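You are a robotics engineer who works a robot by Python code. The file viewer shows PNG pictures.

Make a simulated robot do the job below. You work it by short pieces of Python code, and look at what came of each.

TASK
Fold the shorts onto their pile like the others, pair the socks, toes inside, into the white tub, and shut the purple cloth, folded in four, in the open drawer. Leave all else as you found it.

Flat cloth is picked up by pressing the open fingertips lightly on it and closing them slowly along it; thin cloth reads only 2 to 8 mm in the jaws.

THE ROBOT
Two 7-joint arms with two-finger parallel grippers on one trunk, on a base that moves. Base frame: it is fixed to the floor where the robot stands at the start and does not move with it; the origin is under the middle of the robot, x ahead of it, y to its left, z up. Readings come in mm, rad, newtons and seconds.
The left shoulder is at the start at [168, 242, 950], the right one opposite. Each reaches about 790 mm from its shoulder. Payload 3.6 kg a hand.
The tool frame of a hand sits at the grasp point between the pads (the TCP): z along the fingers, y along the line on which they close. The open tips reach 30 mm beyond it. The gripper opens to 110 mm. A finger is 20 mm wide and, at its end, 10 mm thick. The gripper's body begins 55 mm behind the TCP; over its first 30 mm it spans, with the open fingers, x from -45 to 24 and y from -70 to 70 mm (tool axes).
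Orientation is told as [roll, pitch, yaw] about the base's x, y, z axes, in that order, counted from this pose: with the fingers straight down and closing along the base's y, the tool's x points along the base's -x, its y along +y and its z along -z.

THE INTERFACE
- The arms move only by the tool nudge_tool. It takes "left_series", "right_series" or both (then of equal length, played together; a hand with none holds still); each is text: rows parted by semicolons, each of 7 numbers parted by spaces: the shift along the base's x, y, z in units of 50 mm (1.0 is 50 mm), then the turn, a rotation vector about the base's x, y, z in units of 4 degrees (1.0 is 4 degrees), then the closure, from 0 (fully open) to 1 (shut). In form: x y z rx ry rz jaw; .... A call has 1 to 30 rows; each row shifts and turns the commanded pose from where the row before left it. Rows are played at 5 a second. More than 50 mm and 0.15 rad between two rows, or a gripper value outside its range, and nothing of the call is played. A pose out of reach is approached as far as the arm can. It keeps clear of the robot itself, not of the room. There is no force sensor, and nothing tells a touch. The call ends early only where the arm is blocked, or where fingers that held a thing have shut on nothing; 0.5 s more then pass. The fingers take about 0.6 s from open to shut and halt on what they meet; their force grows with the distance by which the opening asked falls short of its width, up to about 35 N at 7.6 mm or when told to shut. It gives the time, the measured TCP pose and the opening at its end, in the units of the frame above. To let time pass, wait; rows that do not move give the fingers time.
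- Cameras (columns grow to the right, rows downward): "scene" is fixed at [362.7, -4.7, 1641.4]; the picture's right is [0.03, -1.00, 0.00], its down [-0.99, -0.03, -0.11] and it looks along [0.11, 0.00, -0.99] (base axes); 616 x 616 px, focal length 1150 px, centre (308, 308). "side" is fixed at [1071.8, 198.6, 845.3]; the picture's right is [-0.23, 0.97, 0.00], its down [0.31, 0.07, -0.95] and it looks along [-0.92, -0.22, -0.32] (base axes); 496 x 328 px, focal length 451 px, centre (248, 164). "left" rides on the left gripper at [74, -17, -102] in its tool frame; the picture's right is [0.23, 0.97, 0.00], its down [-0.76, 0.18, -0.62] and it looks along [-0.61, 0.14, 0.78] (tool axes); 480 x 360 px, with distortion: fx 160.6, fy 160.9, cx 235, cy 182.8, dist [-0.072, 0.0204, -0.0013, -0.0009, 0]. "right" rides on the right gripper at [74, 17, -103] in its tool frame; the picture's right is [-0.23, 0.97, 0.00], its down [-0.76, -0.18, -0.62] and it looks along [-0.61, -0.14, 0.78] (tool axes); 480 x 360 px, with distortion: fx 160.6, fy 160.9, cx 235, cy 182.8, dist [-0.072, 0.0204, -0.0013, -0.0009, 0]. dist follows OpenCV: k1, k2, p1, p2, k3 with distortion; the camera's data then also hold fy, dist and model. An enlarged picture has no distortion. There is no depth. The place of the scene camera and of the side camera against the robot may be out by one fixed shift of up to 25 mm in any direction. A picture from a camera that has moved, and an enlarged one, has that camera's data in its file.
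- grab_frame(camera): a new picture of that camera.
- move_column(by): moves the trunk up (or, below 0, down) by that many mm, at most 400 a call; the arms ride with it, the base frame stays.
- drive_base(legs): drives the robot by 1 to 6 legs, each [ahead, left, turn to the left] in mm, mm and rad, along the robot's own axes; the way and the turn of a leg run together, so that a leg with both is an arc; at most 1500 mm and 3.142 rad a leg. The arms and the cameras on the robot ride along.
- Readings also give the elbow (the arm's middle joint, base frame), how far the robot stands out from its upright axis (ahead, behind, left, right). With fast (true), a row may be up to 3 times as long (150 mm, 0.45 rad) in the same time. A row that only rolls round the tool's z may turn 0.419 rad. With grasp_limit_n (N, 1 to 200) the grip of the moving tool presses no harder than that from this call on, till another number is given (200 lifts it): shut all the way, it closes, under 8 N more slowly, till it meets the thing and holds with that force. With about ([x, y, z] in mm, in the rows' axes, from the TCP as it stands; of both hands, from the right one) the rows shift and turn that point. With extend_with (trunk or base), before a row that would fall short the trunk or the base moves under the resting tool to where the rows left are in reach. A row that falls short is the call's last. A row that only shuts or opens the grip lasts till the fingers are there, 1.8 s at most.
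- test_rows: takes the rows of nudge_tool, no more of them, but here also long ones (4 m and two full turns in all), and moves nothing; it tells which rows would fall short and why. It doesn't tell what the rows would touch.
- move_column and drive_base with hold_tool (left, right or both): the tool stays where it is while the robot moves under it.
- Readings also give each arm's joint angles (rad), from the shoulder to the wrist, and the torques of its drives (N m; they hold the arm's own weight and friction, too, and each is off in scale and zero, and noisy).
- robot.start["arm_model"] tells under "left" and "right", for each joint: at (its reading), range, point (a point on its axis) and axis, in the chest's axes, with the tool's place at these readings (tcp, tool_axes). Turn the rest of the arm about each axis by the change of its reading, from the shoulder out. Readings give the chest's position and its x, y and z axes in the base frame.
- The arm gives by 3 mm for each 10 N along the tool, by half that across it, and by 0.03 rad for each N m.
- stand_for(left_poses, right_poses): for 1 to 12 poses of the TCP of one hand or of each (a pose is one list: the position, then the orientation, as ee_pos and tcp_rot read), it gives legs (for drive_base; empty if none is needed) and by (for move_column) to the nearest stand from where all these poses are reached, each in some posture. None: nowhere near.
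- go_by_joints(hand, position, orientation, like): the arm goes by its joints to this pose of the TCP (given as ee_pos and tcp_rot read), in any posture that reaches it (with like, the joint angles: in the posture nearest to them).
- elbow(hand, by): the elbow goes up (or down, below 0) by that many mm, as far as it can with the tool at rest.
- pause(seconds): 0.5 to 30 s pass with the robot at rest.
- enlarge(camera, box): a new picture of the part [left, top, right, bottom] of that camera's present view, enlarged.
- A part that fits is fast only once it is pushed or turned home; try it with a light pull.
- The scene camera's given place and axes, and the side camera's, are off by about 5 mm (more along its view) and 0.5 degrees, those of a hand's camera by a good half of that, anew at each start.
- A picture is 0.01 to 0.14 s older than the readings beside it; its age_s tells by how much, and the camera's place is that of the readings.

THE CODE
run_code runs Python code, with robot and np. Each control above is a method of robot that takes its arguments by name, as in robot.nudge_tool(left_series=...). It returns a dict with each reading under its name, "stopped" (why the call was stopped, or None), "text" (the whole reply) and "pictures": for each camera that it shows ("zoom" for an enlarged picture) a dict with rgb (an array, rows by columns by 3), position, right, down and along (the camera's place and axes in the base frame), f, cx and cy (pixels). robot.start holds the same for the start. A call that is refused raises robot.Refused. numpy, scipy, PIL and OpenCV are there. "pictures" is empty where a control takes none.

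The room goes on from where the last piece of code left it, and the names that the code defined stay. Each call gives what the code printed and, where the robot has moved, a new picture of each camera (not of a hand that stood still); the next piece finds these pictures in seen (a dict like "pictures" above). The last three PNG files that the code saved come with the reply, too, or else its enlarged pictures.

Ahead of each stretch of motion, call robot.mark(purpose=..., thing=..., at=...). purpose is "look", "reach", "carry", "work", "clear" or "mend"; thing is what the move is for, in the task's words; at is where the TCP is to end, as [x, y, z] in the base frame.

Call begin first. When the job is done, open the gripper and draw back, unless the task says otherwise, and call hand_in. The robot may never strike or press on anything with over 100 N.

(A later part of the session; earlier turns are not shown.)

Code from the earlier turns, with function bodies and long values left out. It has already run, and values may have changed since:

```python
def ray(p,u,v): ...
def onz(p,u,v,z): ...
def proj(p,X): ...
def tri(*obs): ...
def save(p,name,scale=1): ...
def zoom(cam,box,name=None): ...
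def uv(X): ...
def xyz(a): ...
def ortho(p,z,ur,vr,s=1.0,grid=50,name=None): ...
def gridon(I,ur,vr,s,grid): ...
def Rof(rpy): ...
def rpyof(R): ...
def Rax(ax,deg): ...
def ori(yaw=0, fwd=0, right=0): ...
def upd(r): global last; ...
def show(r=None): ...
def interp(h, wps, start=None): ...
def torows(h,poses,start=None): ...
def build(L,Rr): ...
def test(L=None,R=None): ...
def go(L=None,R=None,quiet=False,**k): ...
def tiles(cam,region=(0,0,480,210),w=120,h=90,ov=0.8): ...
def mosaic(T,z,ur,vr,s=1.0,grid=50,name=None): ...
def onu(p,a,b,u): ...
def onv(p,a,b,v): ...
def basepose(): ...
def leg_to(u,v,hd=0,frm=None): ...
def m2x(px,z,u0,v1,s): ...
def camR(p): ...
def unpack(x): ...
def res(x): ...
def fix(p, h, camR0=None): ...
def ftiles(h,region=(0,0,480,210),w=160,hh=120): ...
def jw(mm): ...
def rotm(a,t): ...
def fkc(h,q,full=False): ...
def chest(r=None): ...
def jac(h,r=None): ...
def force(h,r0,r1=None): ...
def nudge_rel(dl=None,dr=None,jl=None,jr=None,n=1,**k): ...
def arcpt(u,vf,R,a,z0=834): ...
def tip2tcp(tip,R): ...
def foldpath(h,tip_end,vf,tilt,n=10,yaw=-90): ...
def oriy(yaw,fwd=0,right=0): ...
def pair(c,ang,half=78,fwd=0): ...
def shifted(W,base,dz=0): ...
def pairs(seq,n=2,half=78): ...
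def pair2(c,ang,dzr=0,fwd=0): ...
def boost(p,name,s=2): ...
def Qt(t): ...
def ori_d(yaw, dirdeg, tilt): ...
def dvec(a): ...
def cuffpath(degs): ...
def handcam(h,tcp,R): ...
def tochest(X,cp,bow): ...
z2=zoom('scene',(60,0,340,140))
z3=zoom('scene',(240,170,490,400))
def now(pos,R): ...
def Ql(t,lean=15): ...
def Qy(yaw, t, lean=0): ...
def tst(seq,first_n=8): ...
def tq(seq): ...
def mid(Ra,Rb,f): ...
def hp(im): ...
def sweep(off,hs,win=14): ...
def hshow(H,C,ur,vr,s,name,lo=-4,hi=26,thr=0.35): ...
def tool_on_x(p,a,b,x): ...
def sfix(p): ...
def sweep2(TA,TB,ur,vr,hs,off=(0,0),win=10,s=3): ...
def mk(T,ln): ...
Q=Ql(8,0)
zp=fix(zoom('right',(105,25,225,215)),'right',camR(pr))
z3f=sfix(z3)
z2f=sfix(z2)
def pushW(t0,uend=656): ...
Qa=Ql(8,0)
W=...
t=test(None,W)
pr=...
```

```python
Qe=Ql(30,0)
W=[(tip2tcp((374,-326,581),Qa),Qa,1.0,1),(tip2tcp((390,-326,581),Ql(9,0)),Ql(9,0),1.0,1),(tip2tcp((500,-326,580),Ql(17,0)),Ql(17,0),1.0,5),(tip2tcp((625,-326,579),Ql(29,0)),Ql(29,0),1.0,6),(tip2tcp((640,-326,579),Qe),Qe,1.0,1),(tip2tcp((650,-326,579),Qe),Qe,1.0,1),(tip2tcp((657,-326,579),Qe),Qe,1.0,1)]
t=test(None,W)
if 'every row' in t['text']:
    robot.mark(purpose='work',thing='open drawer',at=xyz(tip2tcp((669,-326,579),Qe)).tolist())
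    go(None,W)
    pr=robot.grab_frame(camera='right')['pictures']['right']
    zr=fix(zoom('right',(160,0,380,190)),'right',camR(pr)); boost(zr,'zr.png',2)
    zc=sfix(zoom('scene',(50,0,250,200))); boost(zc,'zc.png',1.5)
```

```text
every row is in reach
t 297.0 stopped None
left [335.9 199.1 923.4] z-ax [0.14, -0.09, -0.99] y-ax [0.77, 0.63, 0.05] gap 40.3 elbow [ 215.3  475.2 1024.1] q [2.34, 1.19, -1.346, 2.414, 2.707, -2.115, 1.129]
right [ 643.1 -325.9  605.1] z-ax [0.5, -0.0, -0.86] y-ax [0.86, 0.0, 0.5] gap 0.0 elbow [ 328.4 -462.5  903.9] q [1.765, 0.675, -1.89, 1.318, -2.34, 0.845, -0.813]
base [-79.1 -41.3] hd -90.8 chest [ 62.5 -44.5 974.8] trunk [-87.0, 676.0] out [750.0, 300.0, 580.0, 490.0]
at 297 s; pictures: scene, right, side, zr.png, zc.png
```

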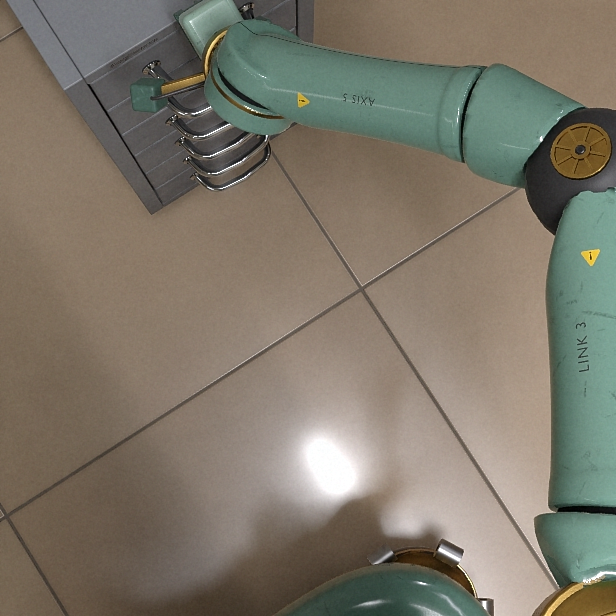

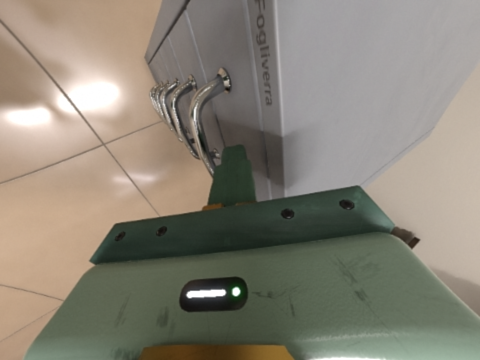

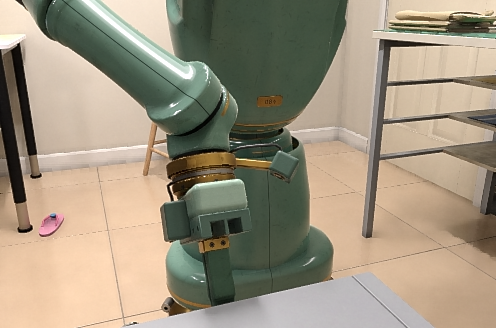

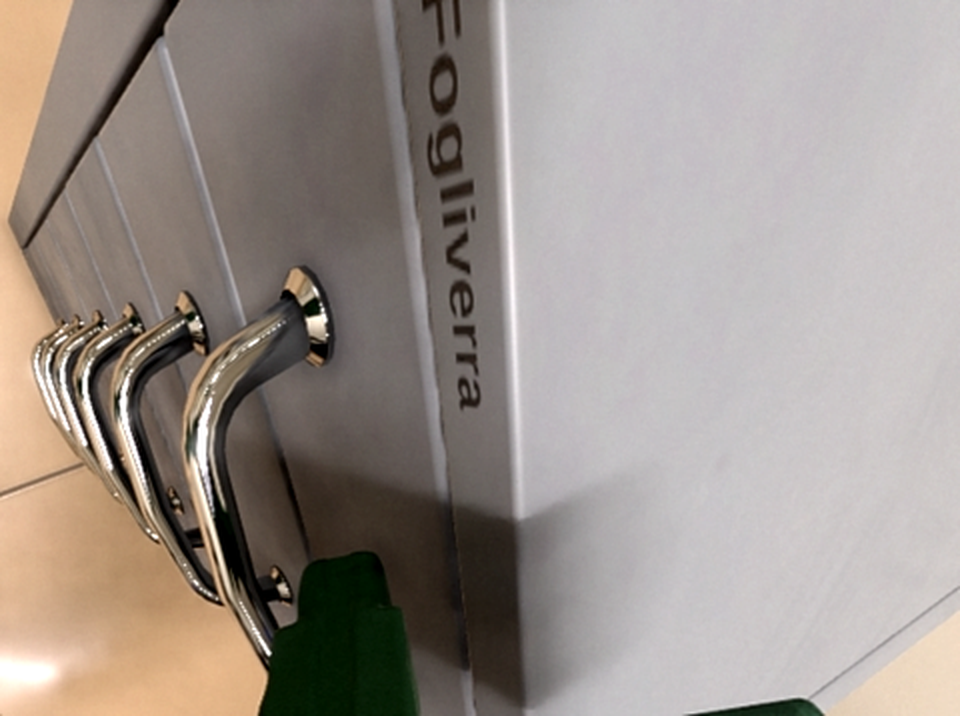

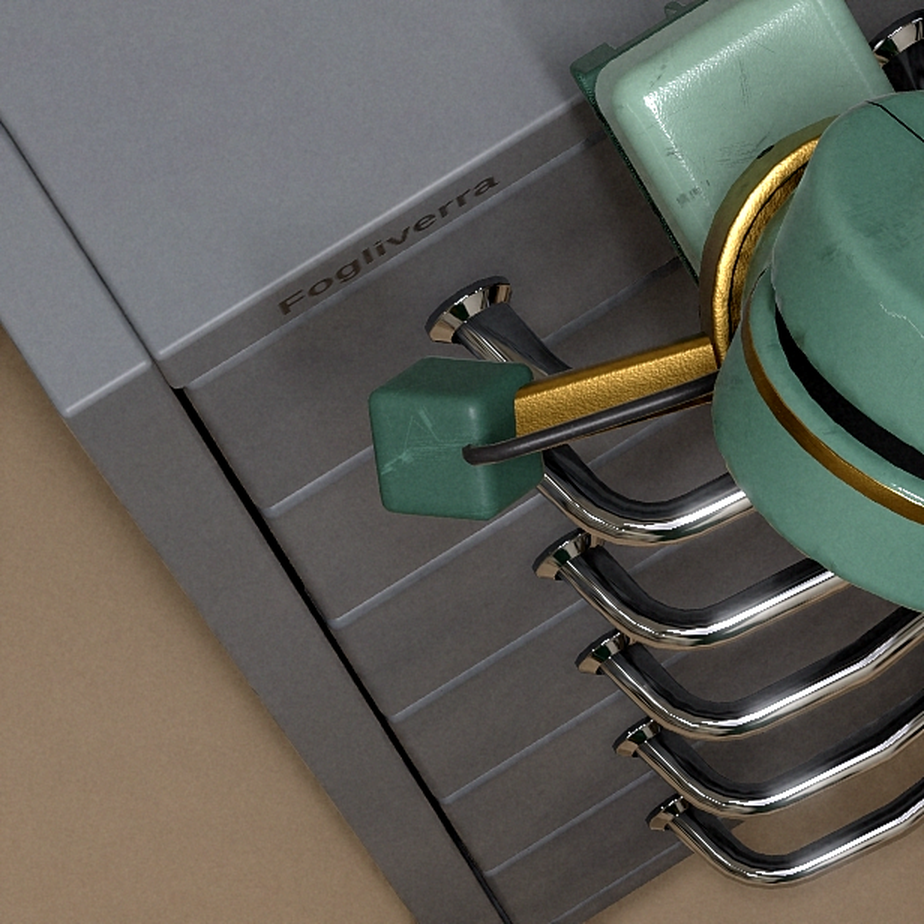

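```python
print('top front corner',uv(onz(zc,190/1.5,388/1.5,598)),'second',uv(onz(zc,272/1.5,514/1.5,505)))
W=[(tip2tcp((635,-326,596),Qe),Qe,1.0,1),(tip2tcp((590,-326,640),Ql(24,0)),Ql(24,0),0.75,2),(tip2tcp((450,-330,760),Ql(8,0)),Ql(8,0),0.0,5)]
Lc=[(None,None,0.0,8)]
t=test(Lc,W)
if 'every row' in t['text']:
    robot.mark(purpose='clear',thing='drawer',at=xyz(W[-1][0]).tolist())
    go(Lc,W)
    zc=sfix(zoom('scene',(50,0,320,220))); boost(zc,'zc.png',1.5)
    zs2=zoom('side',(360,0,496,70)); boost(zs2,'zs.png',2)
    pr=robot.grab_frame(camera='right')['pictures']['right']
    zr=fix(zoom('right',(250,20,430,170)),'right',camR(pr)); boost(zr,'zr.png',2)
```

```text
top front corner [ 676.9 -210.2  598. ] second [ 676.6 -210.9  505. ]
every row is in reach
t 299.1 stopped None
left [336.6 199.2 923.4] z-ax [0.13, -0.08, -0.99] y-ax [0.77, 0.63, 0.05] gap 110.0 elbow [ 217.   474.1 1023.1] q [2.349, 1.185, -1.349, 2.407, 2.721, -2.126, 1.136]
right [ 445.5 -329.8  789.2] z-ax [0.14, -0.0, -0.99] y-ax [0.99, -0.0, 0.14] gap 110.0 elbow [ 236.3 -553.5 1014. ] q [2.339, 1.094, -1.955, 2.133, -2.072, 1.62, -1.04]
base [-79.2 -41.2] hd -90.8 chest [ 63.4 -44.4 972.9] trunk [-87.0, 676.0] out [600.0, 300.0, 580.0, 580.0]
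at 299 s; pictures: scene, right, left, side, zc.png, zs.png, zr.png
```

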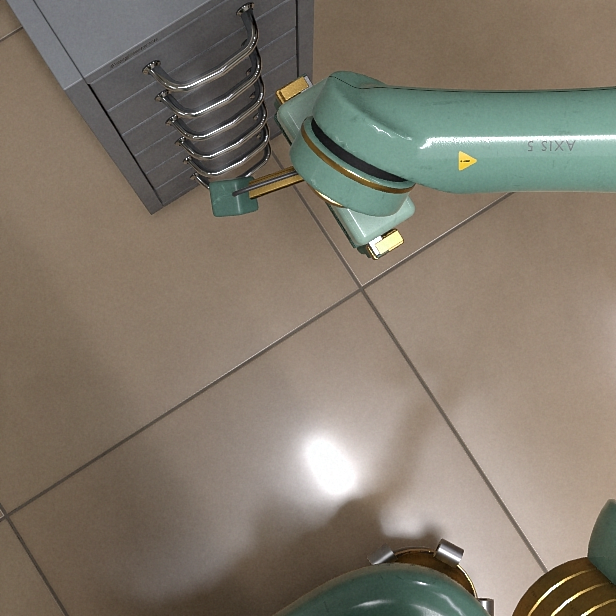

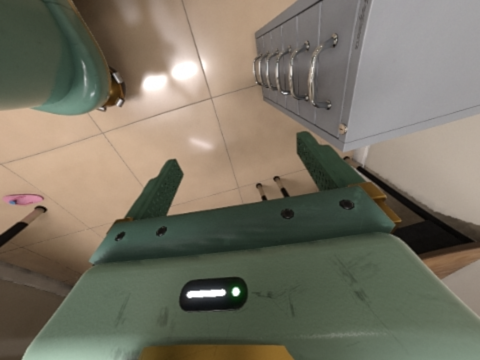

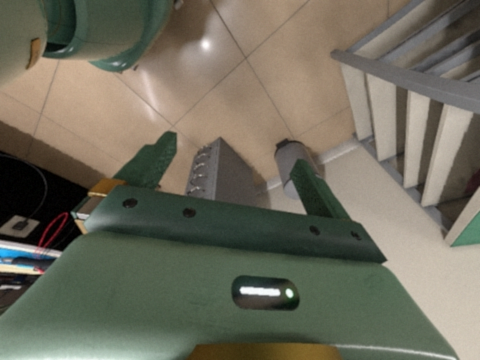

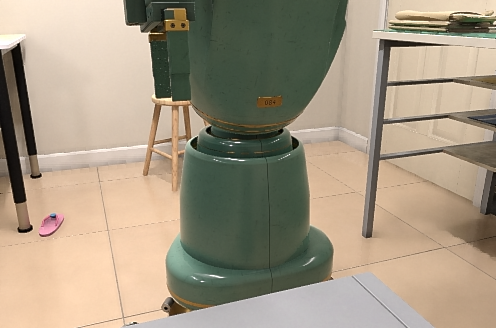

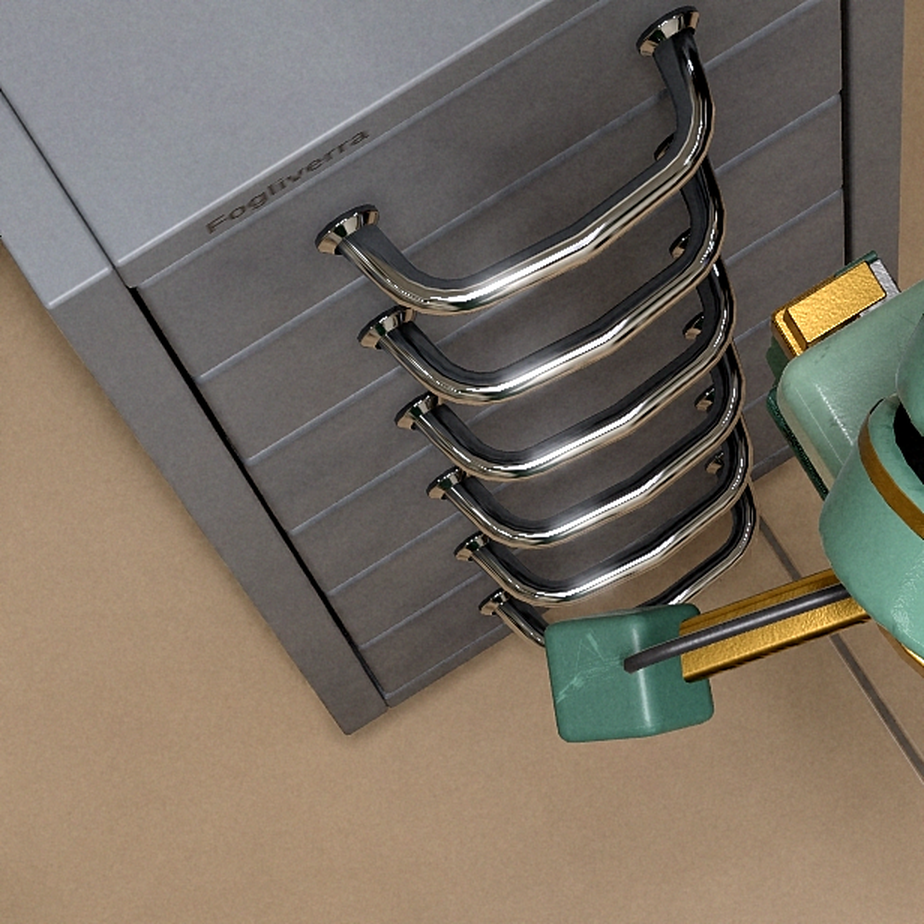

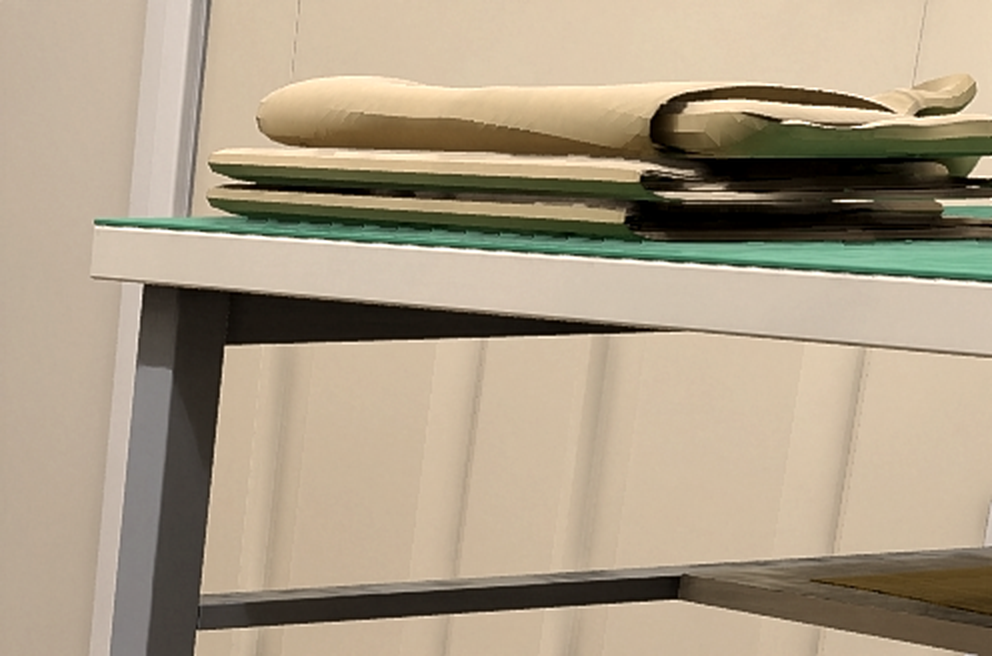

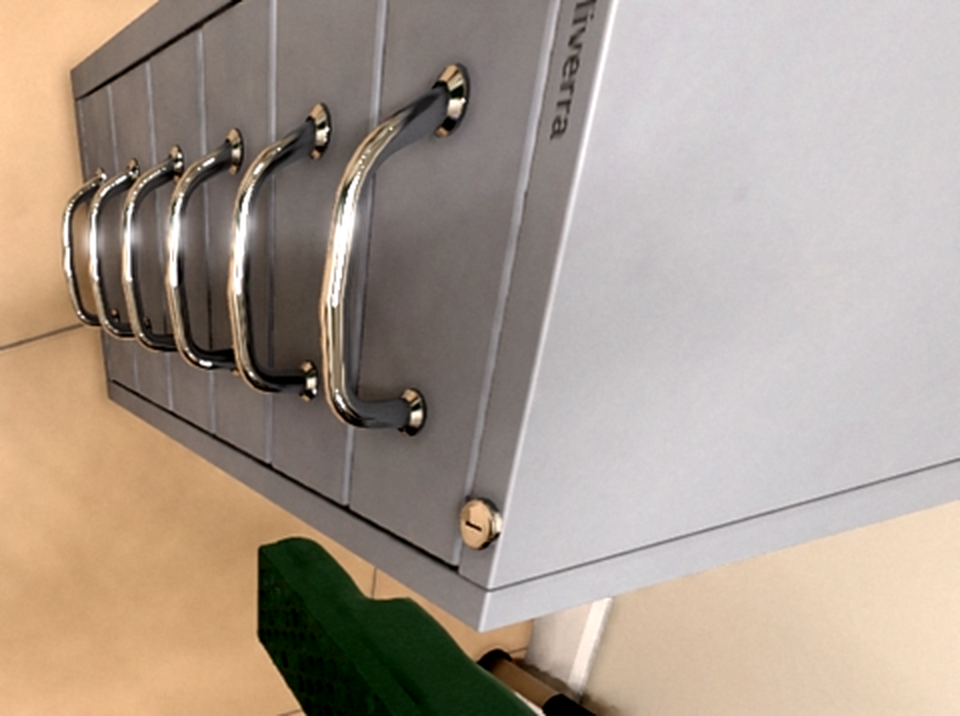

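Request:
hand_in()

```text
Handed in.
```

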